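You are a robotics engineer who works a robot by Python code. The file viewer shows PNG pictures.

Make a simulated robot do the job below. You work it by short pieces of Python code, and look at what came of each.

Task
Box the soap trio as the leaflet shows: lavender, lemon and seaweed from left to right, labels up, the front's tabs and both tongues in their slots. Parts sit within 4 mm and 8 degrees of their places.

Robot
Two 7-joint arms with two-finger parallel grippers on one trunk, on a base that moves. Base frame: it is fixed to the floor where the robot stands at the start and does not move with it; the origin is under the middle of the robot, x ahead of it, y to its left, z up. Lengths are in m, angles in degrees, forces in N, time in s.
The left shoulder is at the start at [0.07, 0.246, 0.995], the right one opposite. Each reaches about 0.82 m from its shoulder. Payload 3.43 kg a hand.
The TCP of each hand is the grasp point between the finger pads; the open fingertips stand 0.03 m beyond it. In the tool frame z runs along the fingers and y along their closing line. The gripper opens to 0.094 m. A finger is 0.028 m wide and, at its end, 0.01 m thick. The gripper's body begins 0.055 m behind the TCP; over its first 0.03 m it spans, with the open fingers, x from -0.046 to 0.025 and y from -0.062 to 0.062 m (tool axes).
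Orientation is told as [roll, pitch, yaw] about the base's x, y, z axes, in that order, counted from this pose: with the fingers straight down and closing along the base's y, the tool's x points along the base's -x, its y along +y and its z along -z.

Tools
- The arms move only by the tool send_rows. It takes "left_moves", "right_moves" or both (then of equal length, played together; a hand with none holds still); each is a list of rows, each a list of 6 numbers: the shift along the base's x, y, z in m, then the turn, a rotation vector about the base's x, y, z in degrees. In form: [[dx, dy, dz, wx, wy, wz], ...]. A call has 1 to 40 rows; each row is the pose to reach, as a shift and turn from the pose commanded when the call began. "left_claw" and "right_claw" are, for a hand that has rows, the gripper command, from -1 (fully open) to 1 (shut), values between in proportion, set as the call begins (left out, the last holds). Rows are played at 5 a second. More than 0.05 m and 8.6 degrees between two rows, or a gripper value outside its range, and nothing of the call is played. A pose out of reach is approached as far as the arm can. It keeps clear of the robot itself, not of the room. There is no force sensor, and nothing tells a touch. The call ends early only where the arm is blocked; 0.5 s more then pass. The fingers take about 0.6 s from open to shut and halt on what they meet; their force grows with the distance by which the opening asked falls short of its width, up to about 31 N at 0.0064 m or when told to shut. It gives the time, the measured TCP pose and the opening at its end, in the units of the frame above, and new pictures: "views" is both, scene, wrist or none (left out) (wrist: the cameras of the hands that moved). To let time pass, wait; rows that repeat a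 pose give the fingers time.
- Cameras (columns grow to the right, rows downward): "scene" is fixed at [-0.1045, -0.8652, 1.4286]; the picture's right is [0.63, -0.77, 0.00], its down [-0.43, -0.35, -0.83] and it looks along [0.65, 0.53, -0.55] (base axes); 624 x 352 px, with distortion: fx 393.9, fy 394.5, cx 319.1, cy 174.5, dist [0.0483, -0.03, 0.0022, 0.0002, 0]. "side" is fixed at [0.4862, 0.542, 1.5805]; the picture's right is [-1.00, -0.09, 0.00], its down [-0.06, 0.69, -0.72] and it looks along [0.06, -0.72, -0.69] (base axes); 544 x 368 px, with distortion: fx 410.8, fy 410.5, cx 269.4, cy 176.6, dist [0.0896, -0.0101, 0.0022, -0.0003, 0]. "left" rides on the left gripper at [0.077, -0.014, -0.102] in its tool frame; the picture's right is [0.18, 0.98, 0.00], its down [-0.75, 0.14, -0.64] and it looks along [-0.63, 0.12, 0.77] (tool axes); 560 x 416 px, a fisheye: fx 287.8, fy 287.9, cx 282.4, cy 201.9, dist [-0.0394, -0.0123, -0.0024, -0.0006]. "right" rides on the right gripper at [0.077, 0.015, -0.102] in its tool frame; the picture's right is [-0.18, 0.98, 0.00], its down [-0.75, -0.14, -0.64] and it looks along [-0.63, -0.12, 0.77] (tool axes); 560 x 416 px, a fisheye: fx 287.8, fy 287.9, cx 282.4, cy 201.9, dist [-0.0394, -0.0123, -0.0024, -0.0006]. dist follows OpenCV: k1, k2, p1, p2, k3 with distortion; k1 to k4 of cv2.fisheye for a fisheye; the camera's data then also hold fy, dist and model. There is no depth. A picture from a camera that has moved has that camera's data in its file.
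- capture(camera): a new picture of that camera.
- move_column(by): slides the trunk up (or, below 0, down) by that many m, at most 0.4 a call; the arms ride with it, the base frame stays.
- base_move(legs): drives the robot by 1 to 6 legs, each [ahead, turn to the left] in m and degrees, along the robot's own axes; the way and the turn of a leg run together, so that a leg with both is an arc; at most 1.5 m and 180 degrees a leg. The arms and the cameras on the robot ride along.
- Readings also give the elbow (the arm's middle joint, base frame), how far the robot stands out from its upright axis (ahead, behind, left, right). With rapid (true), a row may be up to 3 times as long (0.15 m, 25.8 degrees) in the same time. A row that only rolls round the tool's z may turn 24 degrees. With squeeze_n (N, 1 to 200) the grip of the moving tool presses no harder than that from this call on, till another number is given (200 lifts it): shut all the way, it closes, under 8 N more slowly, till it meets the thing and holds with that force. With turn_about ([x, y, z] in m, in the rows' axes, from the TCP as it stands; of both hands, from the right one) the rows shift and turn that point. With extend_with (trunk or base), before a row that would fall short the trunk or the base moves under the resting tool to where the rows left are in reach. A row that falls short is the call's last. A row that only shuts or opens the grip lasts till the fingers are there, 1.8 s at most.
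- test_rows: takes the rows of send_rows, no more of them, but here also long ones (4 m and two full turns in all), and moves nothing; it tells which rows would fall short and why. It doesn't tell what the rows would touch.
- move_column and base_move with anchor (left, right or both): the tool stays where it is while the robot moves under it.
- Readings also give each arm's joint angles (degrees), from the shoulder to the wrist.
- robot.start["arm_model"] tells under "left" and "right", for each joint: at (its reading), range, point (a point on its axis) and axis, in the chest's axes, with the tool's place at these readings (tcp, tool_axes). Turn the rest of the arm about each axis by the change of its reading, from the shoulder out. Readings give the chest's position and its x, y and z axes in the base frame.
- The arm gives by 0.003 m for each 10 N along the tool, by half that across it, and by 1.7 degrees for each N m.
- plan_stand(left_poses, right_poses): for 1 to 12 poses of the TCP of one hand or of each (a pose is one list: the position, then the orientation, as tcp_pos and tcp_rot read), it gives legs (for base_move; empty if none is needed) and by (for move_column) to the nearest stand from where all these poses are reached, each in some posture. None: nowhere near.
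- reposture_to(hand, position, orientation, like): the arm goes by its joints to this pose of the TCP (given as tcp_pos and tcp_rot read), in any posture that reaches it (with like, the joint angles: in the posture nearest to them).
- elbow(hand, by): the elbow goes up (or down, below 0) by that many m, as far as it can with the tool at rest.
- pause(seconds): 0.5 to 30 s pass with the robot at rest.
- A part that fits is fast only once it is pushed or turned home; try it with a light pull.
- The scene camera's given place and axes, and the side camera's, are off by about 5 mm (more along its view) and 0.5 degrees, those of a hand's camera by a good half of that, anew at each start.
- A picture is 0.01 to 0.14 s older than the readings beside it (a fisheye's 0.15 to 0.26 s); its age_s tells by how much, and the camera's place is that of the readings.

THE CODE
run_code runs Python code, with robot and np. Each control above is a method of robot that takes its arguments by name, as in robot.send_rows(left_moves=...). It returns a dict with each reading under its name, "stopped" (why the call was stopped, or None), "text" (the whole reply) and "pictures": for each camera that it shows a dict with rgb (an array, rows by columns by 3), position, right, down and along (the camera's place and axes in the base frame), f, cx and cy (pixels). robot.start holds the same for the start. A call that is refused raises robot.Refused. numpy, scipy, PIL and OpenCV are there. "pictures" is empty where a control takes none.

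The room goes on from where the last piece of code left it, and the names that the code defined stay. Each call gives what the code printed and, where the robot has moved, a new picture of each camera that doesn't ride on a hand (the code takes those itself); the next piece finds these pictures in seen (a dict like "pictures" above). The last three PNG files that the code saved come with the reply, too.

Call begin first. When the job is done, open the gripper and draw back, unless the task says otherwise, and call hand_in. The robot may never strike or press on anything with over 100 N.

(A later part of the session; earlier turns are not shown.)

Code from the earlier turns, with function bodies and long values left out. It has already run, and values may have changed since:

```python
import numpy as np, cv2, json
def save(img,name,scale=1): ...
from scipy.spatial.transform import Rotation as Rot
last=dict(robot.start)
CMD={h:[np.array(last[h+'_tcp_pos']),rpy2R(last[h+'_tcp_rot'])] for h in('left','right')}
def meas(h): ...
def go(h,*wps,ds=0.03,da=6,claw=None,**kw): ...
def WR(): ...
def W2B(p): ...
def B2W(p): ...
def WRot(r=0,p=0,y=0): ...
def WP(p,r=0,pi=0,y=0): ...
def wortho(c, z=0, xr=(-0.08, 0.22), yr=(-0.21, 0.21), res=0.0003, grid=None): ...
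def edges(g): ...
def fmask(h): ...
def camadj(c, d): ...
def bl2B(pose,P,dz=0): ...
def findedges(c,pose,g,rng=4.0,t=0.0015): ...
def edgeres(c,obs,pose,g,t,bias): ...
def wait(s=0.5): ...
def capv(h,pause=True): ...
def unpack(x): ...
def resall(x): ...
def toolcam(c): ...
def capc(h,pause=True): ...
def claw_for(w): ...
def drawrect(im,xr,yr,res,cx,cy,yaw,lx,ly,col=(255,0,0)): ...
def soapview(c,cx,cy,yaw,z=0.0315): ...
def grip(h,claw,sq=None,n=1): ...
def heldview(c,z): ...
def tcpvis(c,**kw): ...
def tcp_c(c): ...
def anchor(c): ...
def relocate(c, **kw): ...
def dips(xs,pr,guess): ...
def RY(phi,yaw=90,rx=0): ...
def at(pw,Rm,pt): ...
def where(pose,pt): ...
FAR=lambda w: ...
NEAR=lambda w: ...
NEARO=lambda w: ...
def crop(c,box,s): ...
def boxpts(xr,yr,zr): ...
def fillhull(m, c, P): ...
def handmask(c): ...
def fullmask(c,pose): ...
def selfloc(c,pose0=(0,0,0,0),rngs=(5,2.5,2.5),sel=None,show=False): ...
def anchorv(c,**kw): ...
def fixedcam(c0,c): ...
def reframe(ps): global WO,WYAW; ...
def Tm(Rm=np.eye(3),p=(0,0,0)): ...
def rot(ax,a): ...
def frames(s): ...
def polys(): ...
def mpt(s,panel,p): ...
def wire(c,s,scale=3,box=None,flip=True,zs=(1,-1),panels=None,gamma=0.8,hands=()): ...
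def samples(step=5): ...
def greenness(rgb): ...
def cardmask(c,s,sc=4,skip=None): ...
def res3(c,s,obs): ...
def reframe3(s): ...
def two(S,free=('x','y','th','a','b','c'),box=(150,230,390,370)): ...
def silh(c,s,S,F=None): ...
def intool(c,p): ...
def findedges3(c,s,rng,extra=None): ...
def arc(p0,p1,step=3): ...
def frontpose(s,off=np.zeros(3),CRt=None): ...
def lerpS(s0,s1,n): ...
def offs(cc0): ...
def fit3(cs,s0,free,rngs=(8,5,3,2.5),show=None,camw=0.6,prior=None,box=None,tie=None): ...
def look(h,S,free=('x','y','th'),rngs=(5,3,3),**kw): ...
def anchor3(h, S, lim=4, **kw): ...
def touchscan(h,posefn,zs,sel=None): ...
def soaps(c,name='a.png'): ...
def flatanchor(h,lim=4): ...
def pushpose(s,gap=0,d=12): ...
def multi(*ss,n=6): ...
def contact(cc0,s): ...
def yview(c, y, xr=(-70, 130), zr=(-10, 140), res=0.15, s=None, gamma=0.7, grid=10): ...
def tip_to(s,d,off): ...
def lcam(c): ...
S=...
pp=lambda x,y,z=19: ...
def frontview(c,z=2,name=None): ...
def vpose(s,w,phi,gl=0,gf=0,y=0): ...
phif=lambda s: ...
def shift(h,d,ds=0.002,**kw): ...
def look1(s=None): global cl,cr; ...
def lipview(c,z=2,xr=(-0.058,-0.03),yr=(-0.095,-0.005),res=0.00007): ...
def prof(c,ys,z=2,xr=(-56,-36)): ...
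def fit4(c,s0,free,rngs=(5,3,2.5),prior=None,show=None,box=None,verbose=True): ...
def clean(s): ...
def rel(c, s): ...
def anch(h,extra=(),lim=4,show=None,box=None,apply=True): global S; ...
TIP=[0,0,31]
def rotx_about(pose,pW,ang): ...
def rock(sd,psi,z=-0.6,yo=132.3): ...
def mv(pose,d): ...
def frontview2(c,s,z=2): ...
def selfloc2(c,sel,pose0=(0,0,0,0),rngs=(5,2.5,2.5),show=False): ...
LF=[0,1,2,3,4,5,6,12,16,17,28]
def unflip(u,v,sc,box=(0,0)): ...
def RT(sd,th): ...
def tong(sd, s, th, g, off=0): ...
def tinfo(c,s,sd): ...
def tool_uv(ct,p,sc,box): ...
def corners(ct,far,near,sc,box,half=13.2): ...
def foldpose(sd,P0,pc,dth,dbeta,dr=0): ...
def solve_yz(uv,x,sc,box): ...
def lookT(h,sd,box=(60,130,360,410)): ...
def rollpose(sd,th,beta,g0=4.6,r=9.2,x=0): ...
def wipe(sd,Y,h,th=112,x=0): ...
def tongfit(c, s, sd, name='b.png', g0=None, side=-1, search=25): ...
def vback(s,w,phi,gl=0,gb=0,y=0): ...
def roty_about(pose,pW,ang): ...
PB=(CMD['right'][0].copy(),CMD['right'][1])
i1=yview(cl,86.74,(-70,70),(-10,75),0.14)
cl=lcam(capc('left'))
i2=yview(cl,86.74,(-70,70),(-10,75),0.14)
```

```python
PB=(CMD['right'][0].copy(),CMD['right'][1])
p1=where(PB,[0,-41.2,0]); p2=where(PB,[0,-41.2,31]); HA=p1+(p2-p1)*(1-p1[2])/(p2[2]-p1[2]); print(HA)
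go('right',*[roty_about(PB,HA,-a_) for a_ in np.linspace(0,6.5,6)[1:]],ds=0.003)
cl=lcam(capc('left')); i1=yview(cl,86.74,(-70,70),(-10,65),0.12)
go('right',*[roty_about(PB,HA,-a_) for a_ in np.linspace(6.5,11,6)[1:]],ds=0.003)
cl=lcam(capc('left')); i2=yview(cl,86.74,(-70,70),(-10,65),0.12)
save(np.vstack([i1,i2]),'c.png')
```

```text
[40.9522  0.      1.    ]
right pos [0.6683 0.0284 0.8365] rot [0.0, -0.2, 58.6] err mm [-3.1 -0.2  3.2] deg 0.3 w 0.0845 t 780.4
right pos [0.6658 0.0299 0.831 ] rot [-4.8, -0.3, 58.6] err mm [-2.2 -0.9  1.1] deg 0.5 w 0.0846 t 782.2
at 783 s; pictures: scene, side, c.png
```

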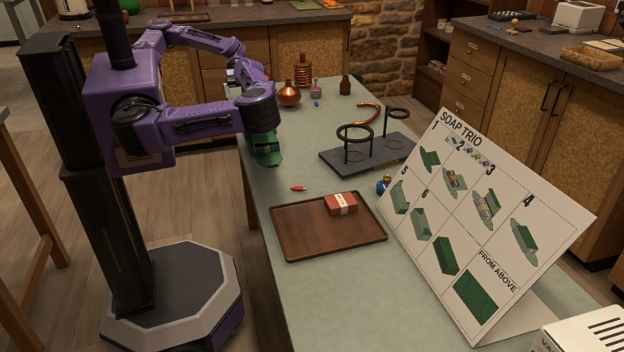

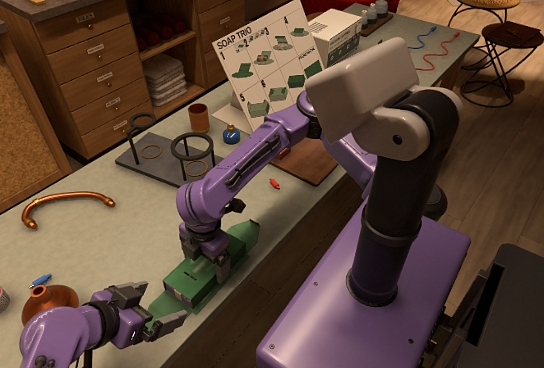

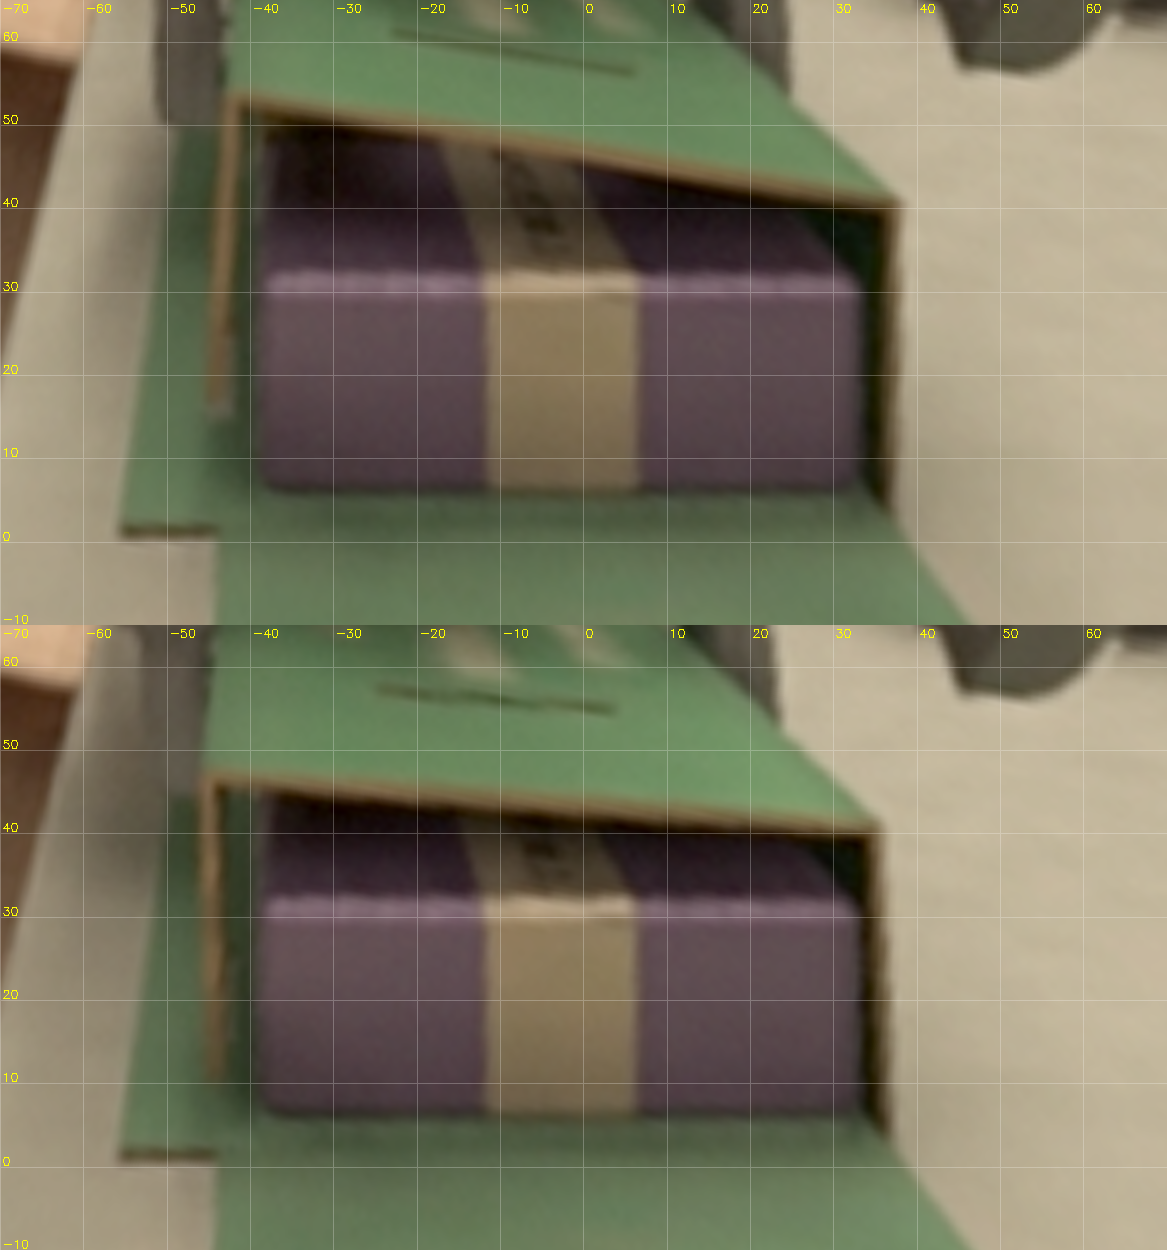

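```python
go('right',*[roty_about(PB,HA,-a_) for a_ in(10,9,8)],ds=0.003)
shift('right',[0,0,-5],ds=0.001)
cr=capc('right'); cl=lcam(capc('left')); print(last['right_width'])
save(yview(cl,86.74,(-70,70),(-10,65),0.12),'c.png'); save(lipview(cr),'a.png')
```

```text
right pos [0.6672 0.0291 0.8329] rot [-1.7, -0.3, 58.5] err mm [-3.  -0.3  0.7] deg 0.4 w 0.0846 t 783.8
right pos [0.6668 0.0293 0.83  ] rot [-1.9, -0.5, 58.6] err mm [-3.4 -0.1  2.8] deg 0.7 w 0.085 t 785.1
0.0847
at 786 s; pictures: scene, side, c.png, a.png
```

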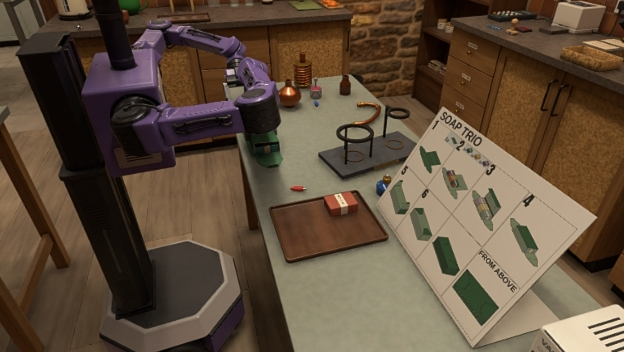

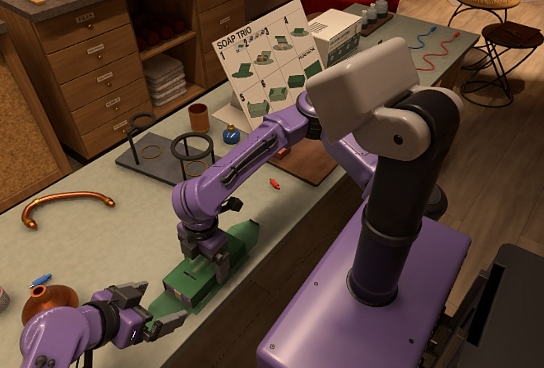

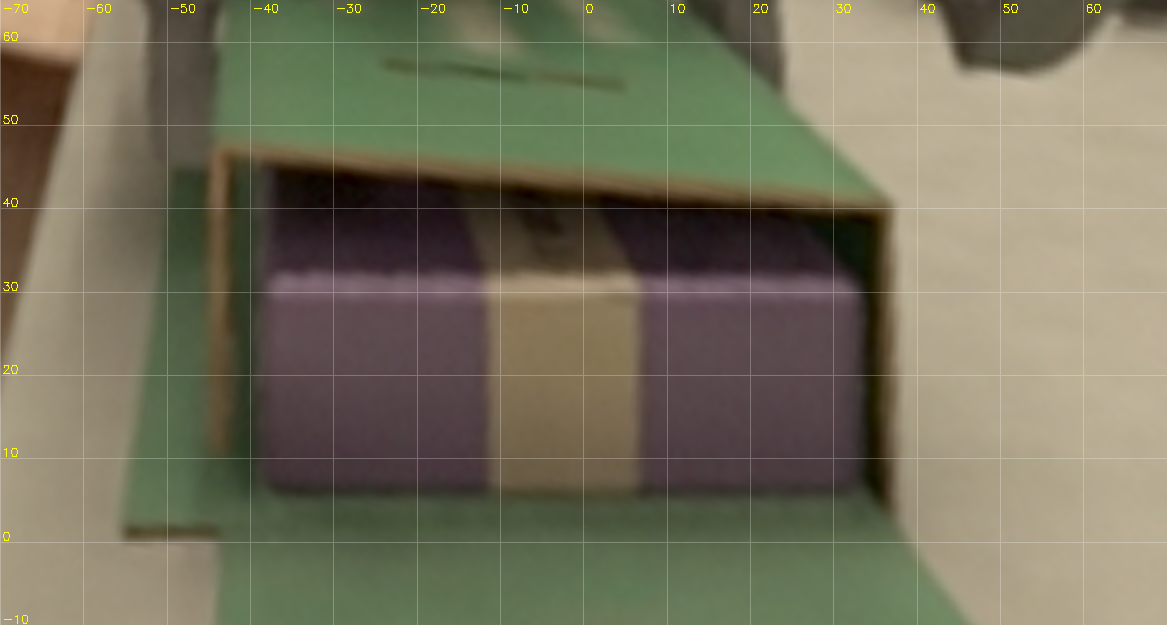

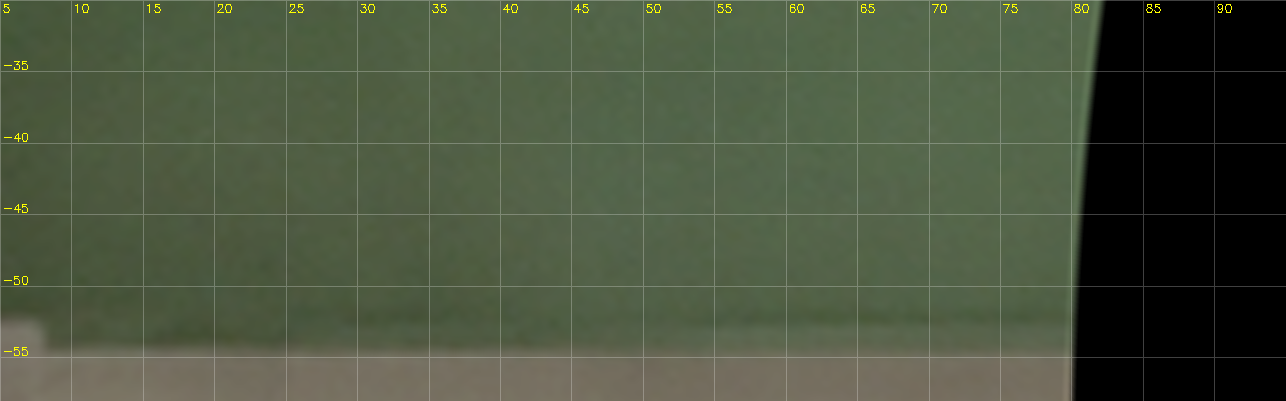

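```python
shift('right',[0,0,-4],ds=0.001)
cl=lcam(capc('left')); i1=yview(cl,86.74,(-70,70),(-10,60),0.12)
shift('right',[0,0,-4.5],ds=0.001)
cl=lcam(capc('left')); i2=yview(cl,86.74,(-70,70),(-10,60),0.12)
save(np.vstack([i1,i2]),'c.png')
```

```text
right pos [0.6674 0.0297 0.826 ] rot [-1.8, -0.2, 58.6] err mm [-2.8  0.3  2.8] deg 0.4 w 0.0851 t 787.5
right pos [0.6671 0.0297 0.8251] rot [-1.7, -0.2, 58.6] err mm [-3.1  0.3  6.4] deg 0.4 w 0.0851 t 789.2
at 790 s; pictures: scene, side, c.png
```

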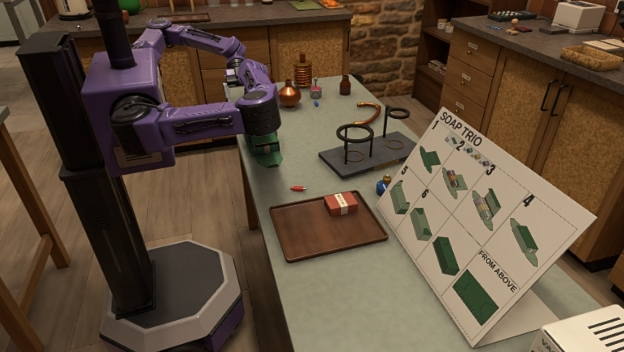

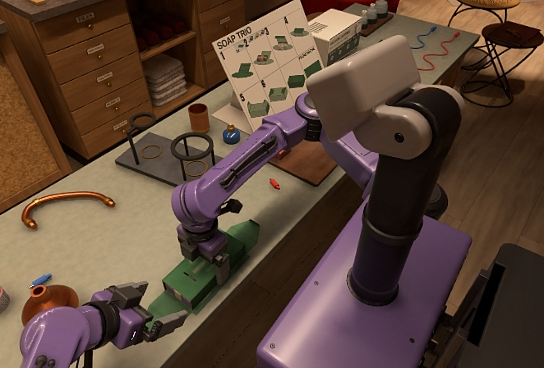

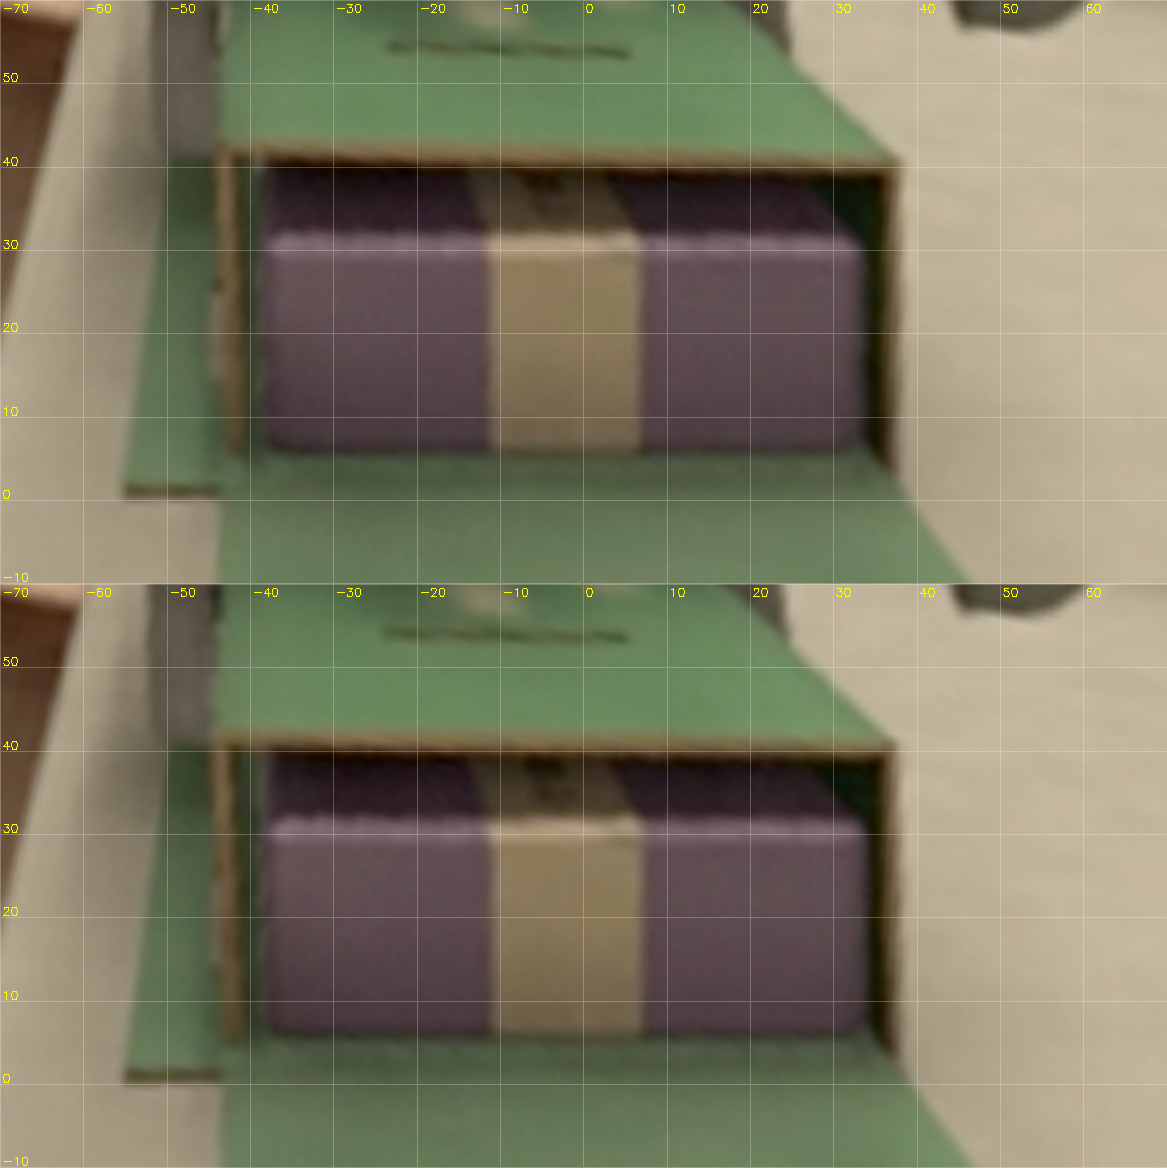

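```python
shift('right',[0,0,4.0],ds=0.0015)
PB2=(CMD['right'][0].copy(),CMD['right'][1]); p1=where(PB2,[0,-42,0]); p2=where(PB2,[0,-42,31]); HB=p1+(p2-p1)*(38-p1[2])/(p2[2]-p1[2]); print(HB)
go('right',*[roty_about(PB2,HB,a_) for a_ in(0.5,1,1.5)],ds=0.003)
cl=lcam(capc('left')); i1=yview(cl,86.74,(-70,70),(-10,60),0.12)
shift('right',[0,0,-3],ds=0.001)
cl=lcam(capc('left')); i2=yview(cl,86.74,(-70,70),(-10,60),0.12)
save(np.vstack([i1,i2]),'c.png')
```

```text
right pos [0.667  0.0298 0.825 ] rot [-1.7, -0.3, 58.6] err mm [-3.2  0.4  2.3] deg 0.4 w 0.0851 t 790.5
[40.5349  0.     38.    ]
right pos [0.6662 0.0287 0.8234] rot [-0.4, -0.3, 58.6] err mm [-4.2 -0.6 -0.4] deg 0.6 w 0.0853 t 791.4
right pos [0.6674 0.0293 0.8249] rot [-0.6, -0.5, 58.5] err mm [-3.   0.   4.1] deg 0.8 w 0.0851 t 793.0
at 793 s; pictures: scene, side, c.png
```

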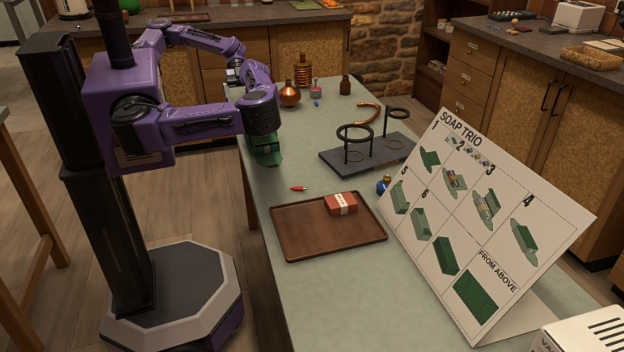

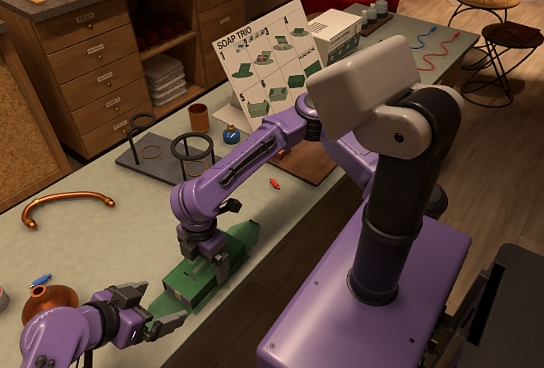

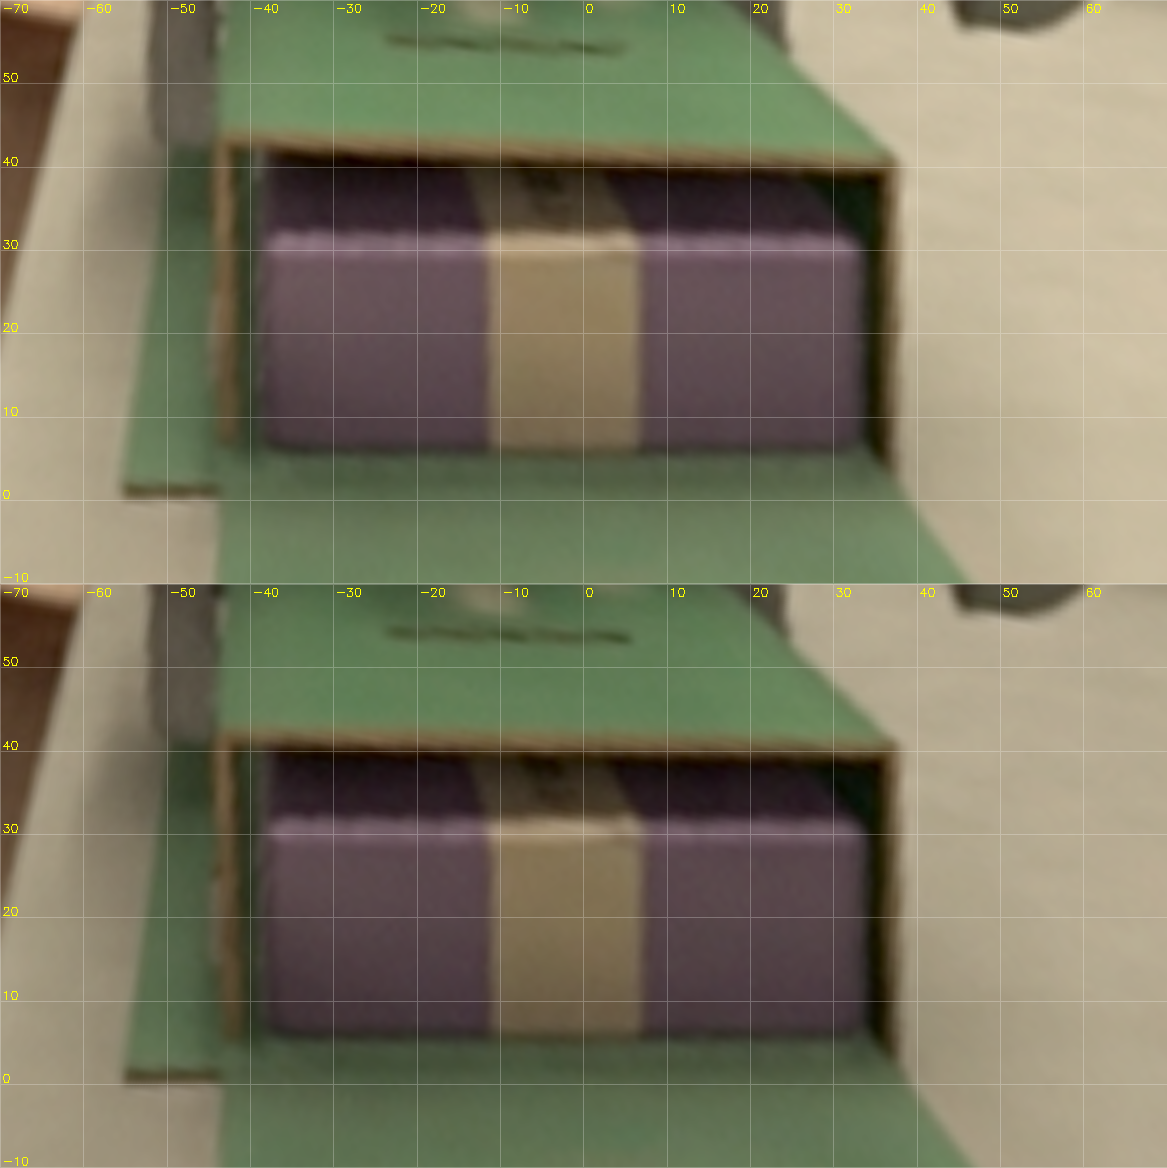

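```python
shift('right',[0,0,2.0],ds=0.001)
PB2=(CMD['right'][0].copy(),CMD['right'][1])
go('right',*[roty_about(PB2,[40,0,12],a_) for a_ in(0.6,1.2,1.8)],ds=0.003)
shift('right',[-0.7,0,0],ds=0.001)
cl=lcam(capc('left')); i1=yview(cl,86.74,(-70,70),(-10,60),0.12)
shift('right',[-0.3,0,-3.5],ds=0.001)
cl=lcam(capc('left')); i2=yview(cl,86.74,(-70,70),(-10,60),0.12)
save(np.vstack([i1,i2]),'c.png')
```

```text
right pos [0.6674 0.0293 0.8251] rot [-0.4, -0.5, 58.5] err mm [-3.   0.   2.3] deg 0.7 w 0.0852 t 794.0
right pos [0.6676 0.0287 0.8264] rot [1.6, -0.2, 58.5] err mm [-3.6 -0.   2.3] deg 0.3 w 0.0852 t 794.9
right pos [0.6671 0.0288 0.8265] rot [1.6, -0.2, 58.5] err mm [-3.5 -0.3  2.4] deg 0.3 w 0.0852 t 795.4
right pos [0.6674 0.0286 0.8255] rot [1.0, -0.3, 58.5] err mm [-3.  -0.7  4.9] deg 0.9 w 0.0851 t 796.9
at 797 s; pictures: scene, side, c.png
```

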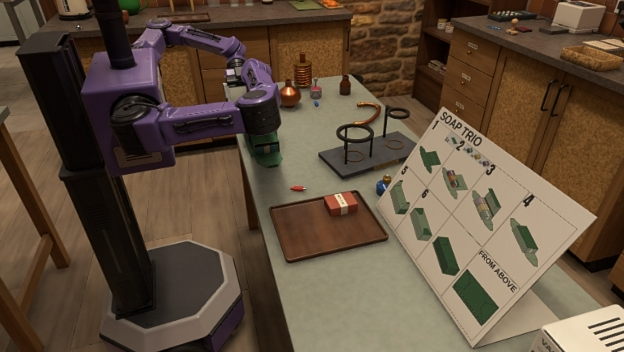

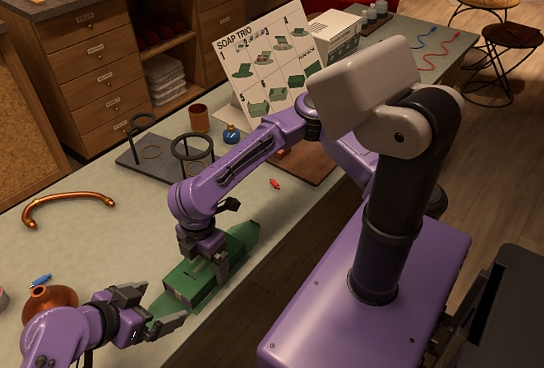

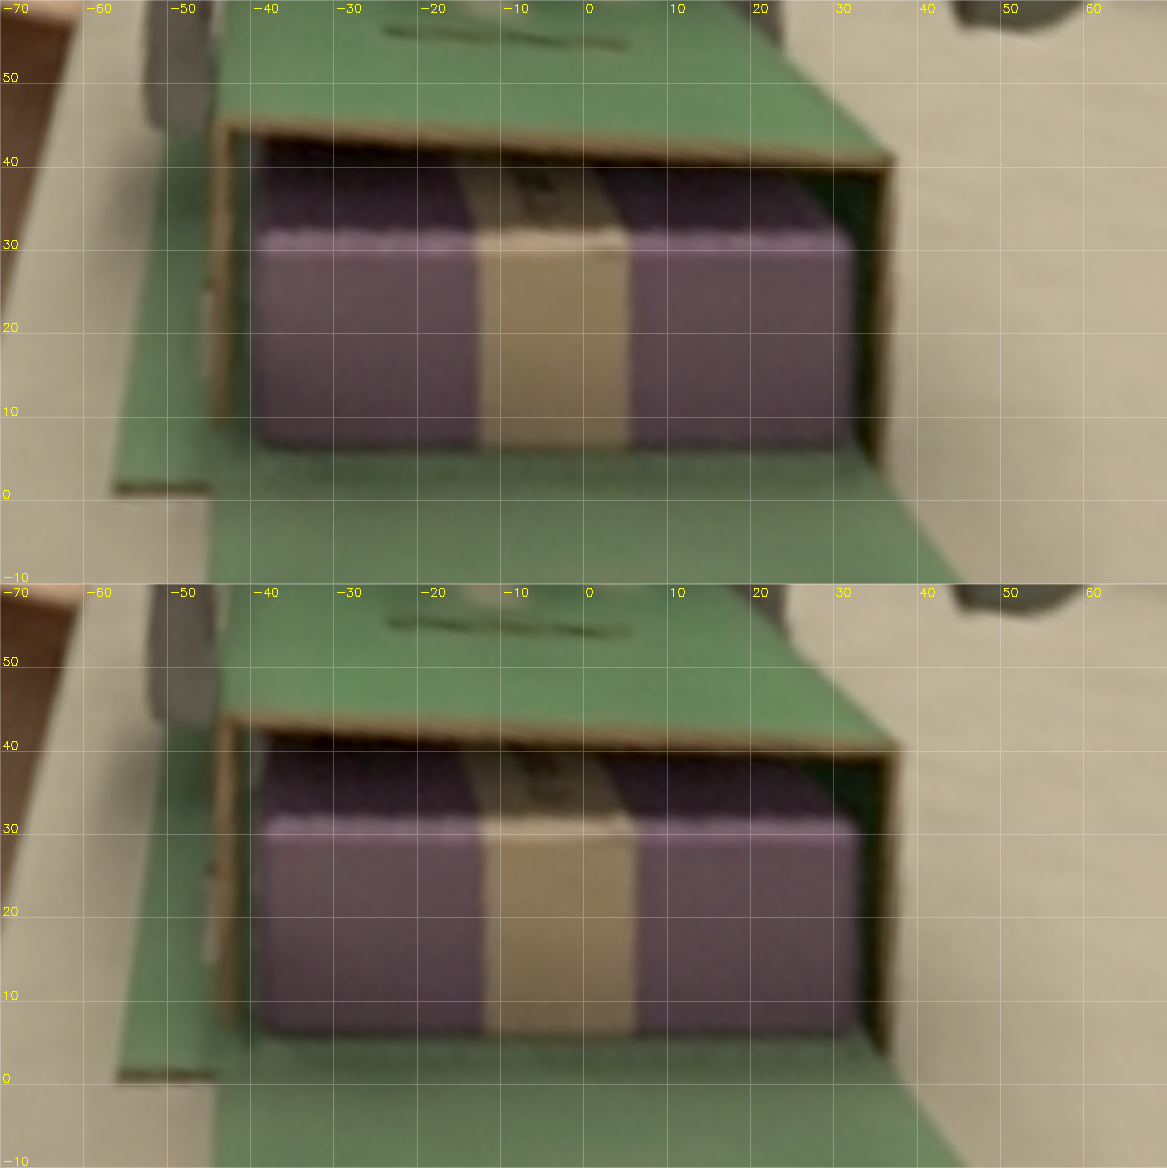

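```python
shift('right',[0,0,4.5],ds=0.0015)
PB2=(CMD['right'][0].copy(),CMD['right'][1])
go('right',*[roty_about(PB2,[39,0,1],a_) for a_ in(3,6,9,12)],ds=0.005)
grip('right',claw_for(0.089),25); grip('right',-1)
P=CMD['right']; go('right',(P[0]+P[1]@np.array([0,0,-0.075]),P[1]),ds=0.008)
cl=lcam(capc('left')); save(yview(cl,86.74,(-70,70),(-10,100),0.14),'c.png')
go('right',at([-40,0,150],RY(-10,yaw=45),TIP),pp(-85,0,130),claw=1); go('right',pp(-75,0,40),ds=0.02)
cr=capc('right'); ps,n,e=selfloc2(cr,LF); print(ps,n,e,(meas('right')[0]-CMD['right'][0])@WR()*1e3)
s=dict(S,x=ps[0],y=ps[1],th=ps[2],z=ps[3]); save(np.vstack([frontview2(cr,s,2),frontview2(cr,s,29)]),'a.png')
```

```text
right pos [0.6675 0.0284 0.8248] rot [1.6, -0.3, 58.4] err mm [-2.9 -0.9 -0.3] deg 0.4 w 0.0852 t 798.1
right pos [0.6746 0.0243 0.8339] rot [13.7, -0.3, 58.7] err mm [-4.5  0.4  1.4] deg 0.5 w 0.0851 t 799.2
right pos [0.6746 0.0245 0.834 ] rot [13.6, -0.3, 58.7] err mm [-4.5  0.6  1.5] deg 0.5 w 0.0892 t 799.7
right pos [0.6748 0.0245 0.8339] rot [13.6, -0.3, 58.7] err mm [-4.3  0.6  1.4] deg 0.5 w 0.094 t 800.3
right pos [0.6913 0.015  0.9065] rot [13.6, -0.3, 58.7] err mm [-3.   0.5  1.2] deg 0.5 w 0.094 t 802.8
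right pos [0.5763 0.0865 0.932 ] rot [-0.1, -25.3, -31.2] err mm [-1.  -0.1  0.7] deg 0.4 w 0.0 t 807.6
right pos [0.5835 0.0807 0.841 ] rot [-0.2, -25.4, -31.1] err mm [-2.3 -0.6 -0.3] deg 0.5 w 0.0 t 809.2
[-8.1754 -4.366   0.0124  2.0835] 78 0.15656443929791536 [-1.6077 -1.73   -0.1917]
at 810 s; pictures: scene, side, c.png, a.png
```

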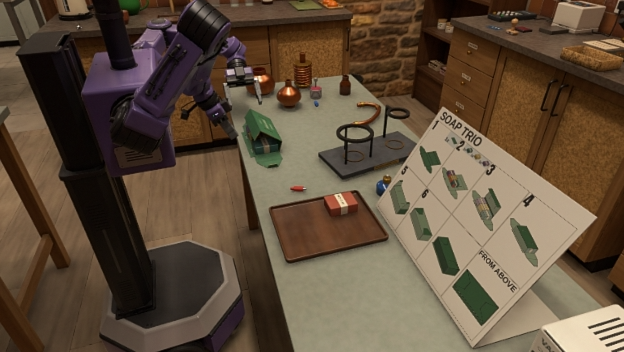

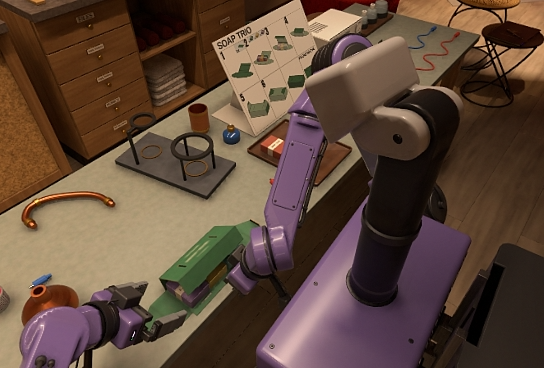

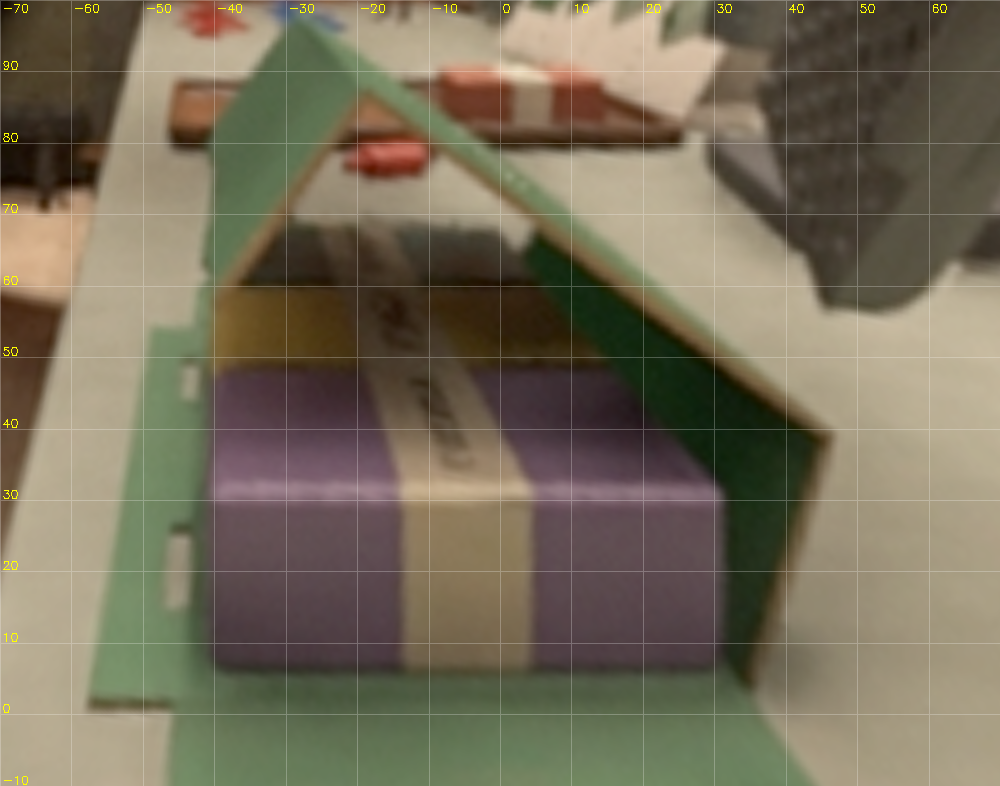

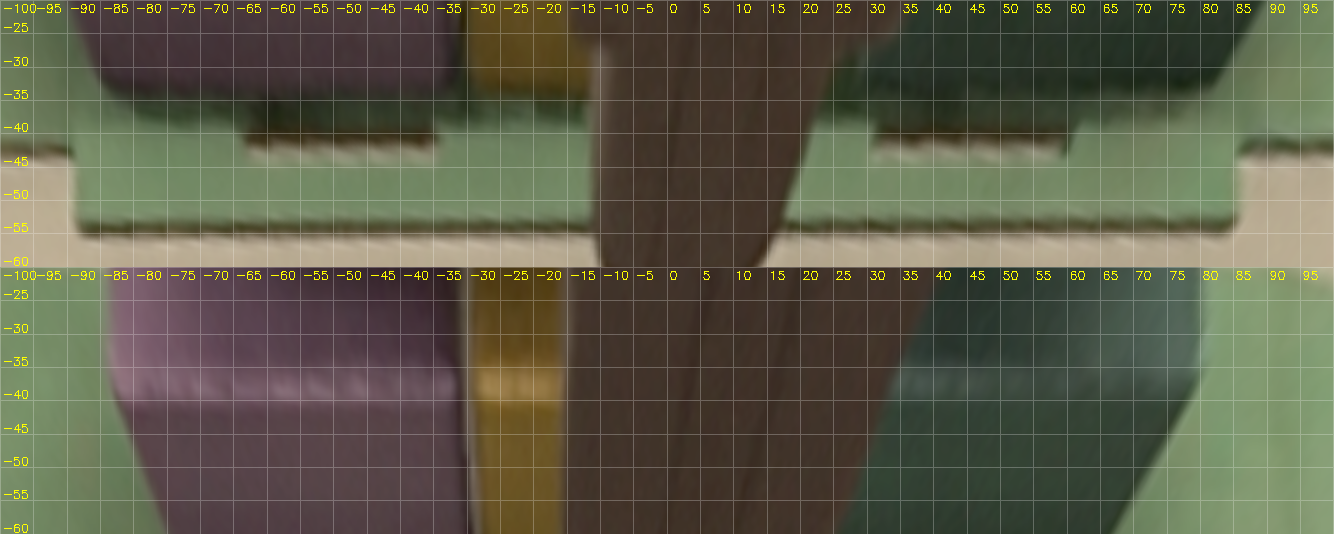

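```python
S.update(a=74,b=70,c=91,x=-6,y=-3,th=0)
go('right',pp(-90,0,150),claw=claw_for(0.030))
go('right',at([-20,-5,150],RY(0,yaw=45),TIP),at([-15,-5,135],RY(-8),TIP))
cr=capc('right'); s=fit4(cr,S,['x','y','z','th','a','b'],show='a.png',box=(150,130,400,416)); print((meas('right')[0]-CMD['right'][0])@WR()*1e3)
cl=lcam(capc('left')); s2=fit4(cl,S,['x','y','th','a','b','c','L1'],show='b.png',box=(130,170,340,416))
```

```text
right pos [0.5715 0.0896 0.954 ] rot [-0.2, -25.3, -31.2] err mm [-1.5  0.4  2.7] deg 0.4 w 0.0299 t 811.1
right pos [0.6501 0.0345 0.9462] rot [-8.1, -0.3, 58.6] err mm [-2.5  0.1  1.4] deg 0.4 w 0.0299 t 815.0
{'x': (-3.7, 0.1), 'y': (-3.1, 0.1), 'z': (1.6, 0.3), 'th': (0.1, 0.1), 'a': (74.2, 0.3), 'b': (71.3, 0.5)} n 131 med 0.19
[-2.3357 -1.0753  1.3889]
{'x': (-4.8, 0.1), 'y': (-2.2, 0.3), 'th': (0.2, 0.1), 'a': (77.1, 0.4), 'b': (63.3, 0.5), 'c': (93.4, 0.5), 'L1': (1.5, 0.3)} n 168 med 0.43
at 816 s; pictures: scene, side, a.png, b.png
```

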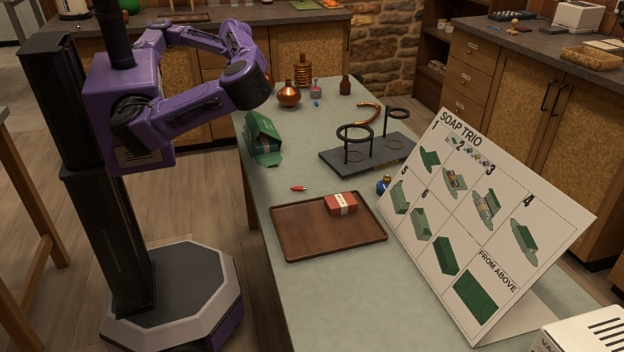

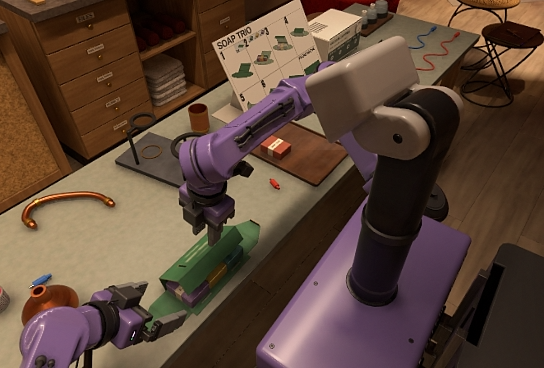

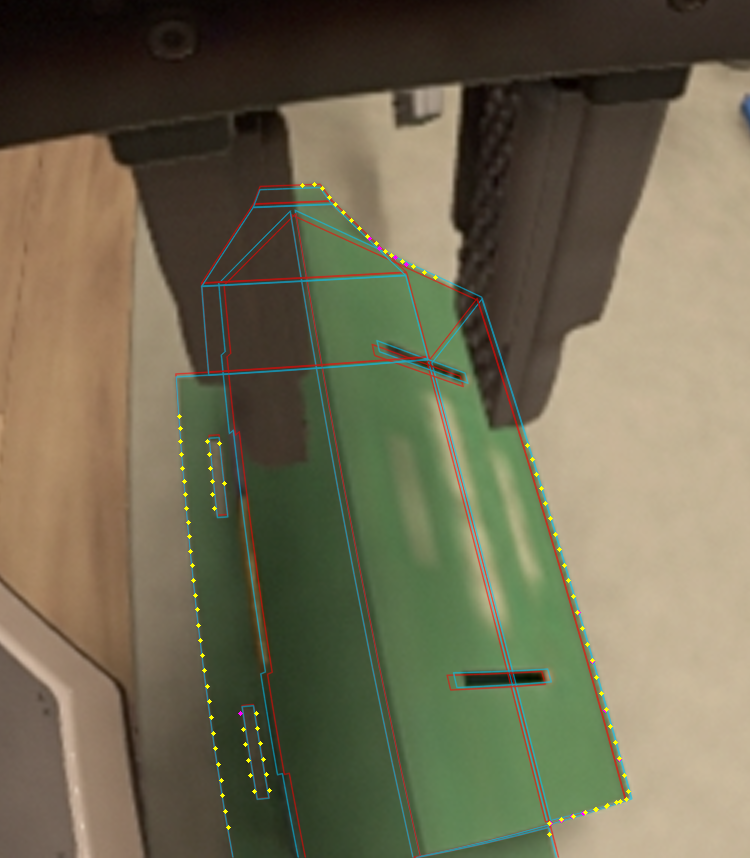

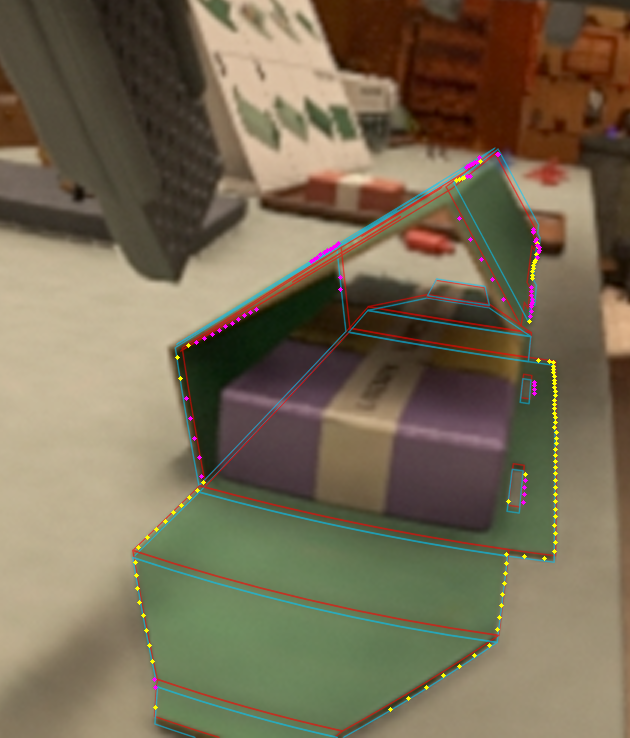

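```python
reframe([-4.0,-2.8,0.1]); CMD['right'][0]=meas('right')[0]-np.array([0,0,0.0012])
S.update(a=74,b=70.5,c=90,x=0,y=0,th=0)
P0=vpose(S,30,phif(S),5,5); go('right',P0,ds=0.012)
ss=[S,dict(S,a=88,b=78),dict(S,a=89.5,b=87)]
go('right',*[vpose(s,30,phif(s)) for s in [S]+multi(*ss,n=6)],ds=0.005,da=3)
look1(); save(lipview(cr),'a.png')
```

```text
frame [0.6667 0.0282 0.7791] -31.55020161627357
right pos [0.6548 0.0369 0.891 ] rot [-3.0, 0.0, 58.5] err mm [-0.4  1.6  0.6] deg 0.3 w 0.0299 t 817.4
right pos [0.6354 0.0482 0.8511] rot [-14.9, -0.1, 58.8] err mm [-1.1  1.4  1.3] deg 0.4 w 0.0299 t 821.8
at 823 s; pictures: scene, side, b.png, c.png, a.png
```

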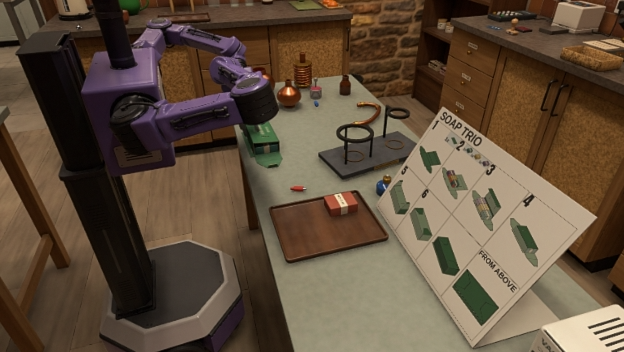

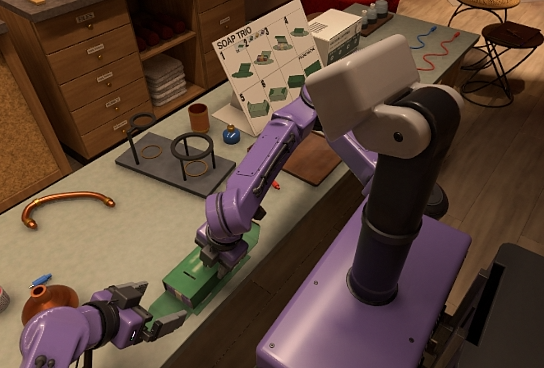

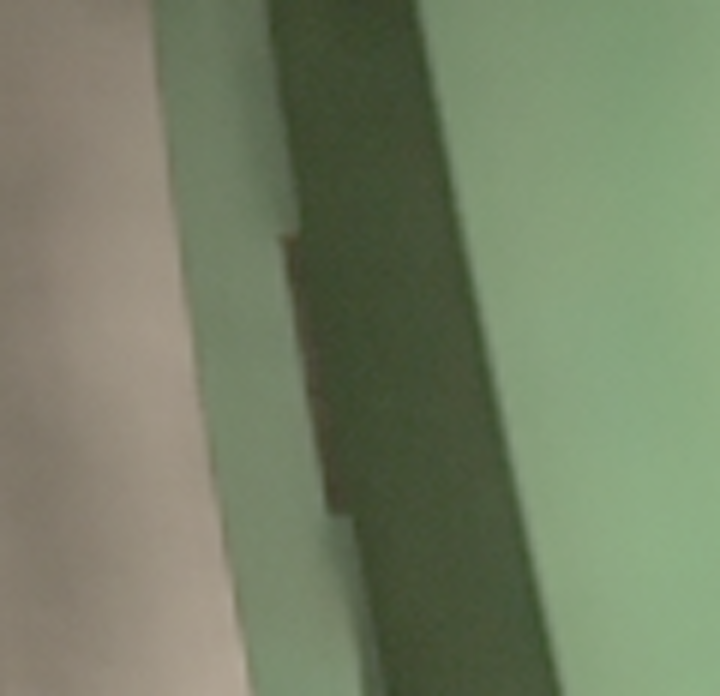

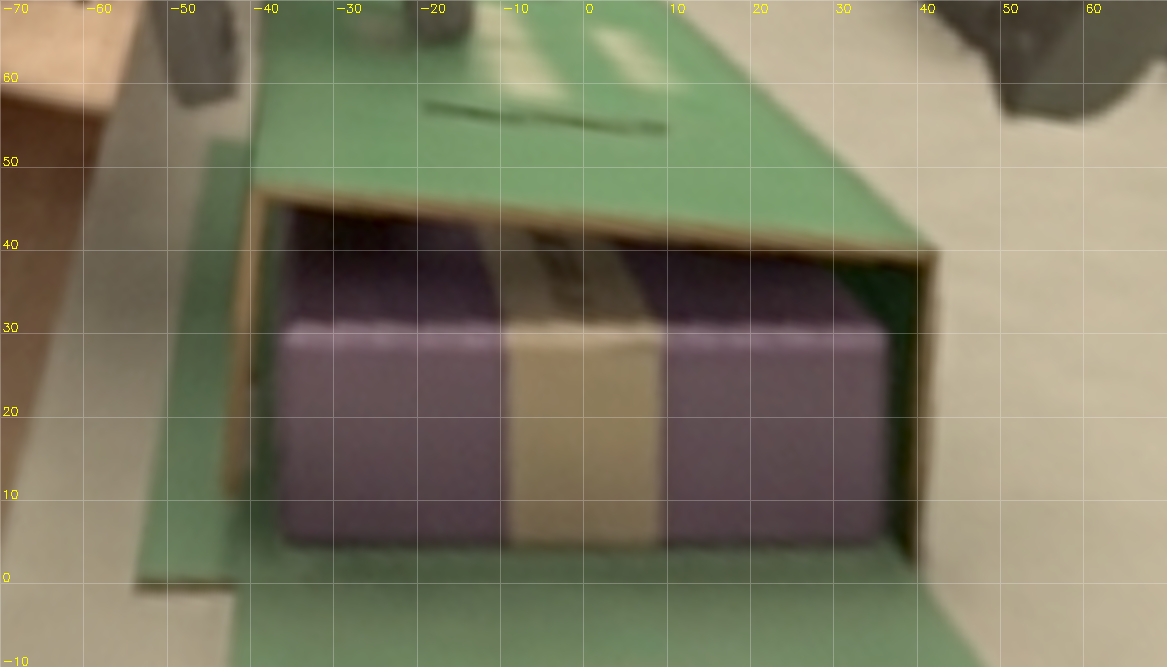

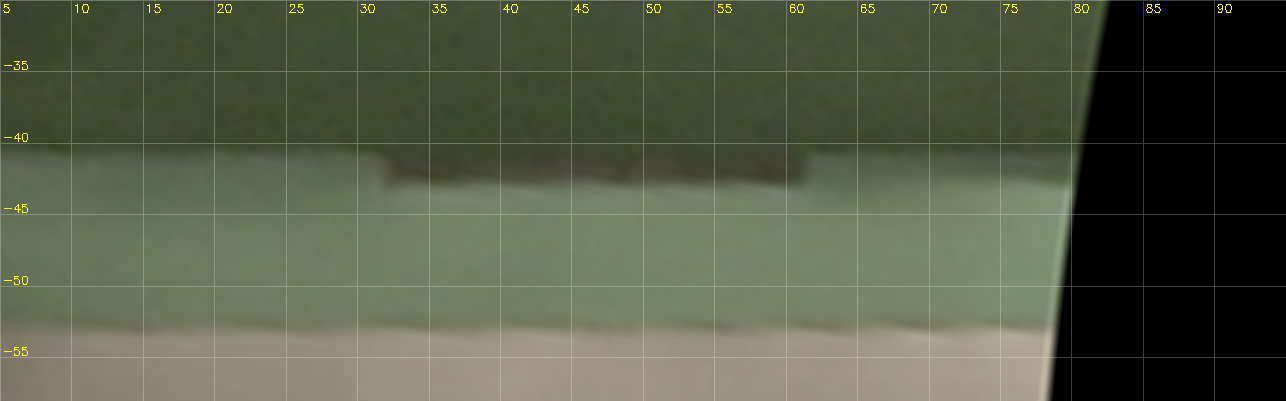

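```python
shift('right',[-1.9,0,-2.3],ds=0.0008); look1(); save(lipview(cr),'a.png')
```

```text
right pos [0.6346 0.0484 0.8489] rot [-14.9, -0.2, 58.6] err mm [-0.3  0.6  1.4] deg 0.3 w 0.0299 t 824.0
at 825 s; pictures: scene, side, b.png, c.png, a.png
```

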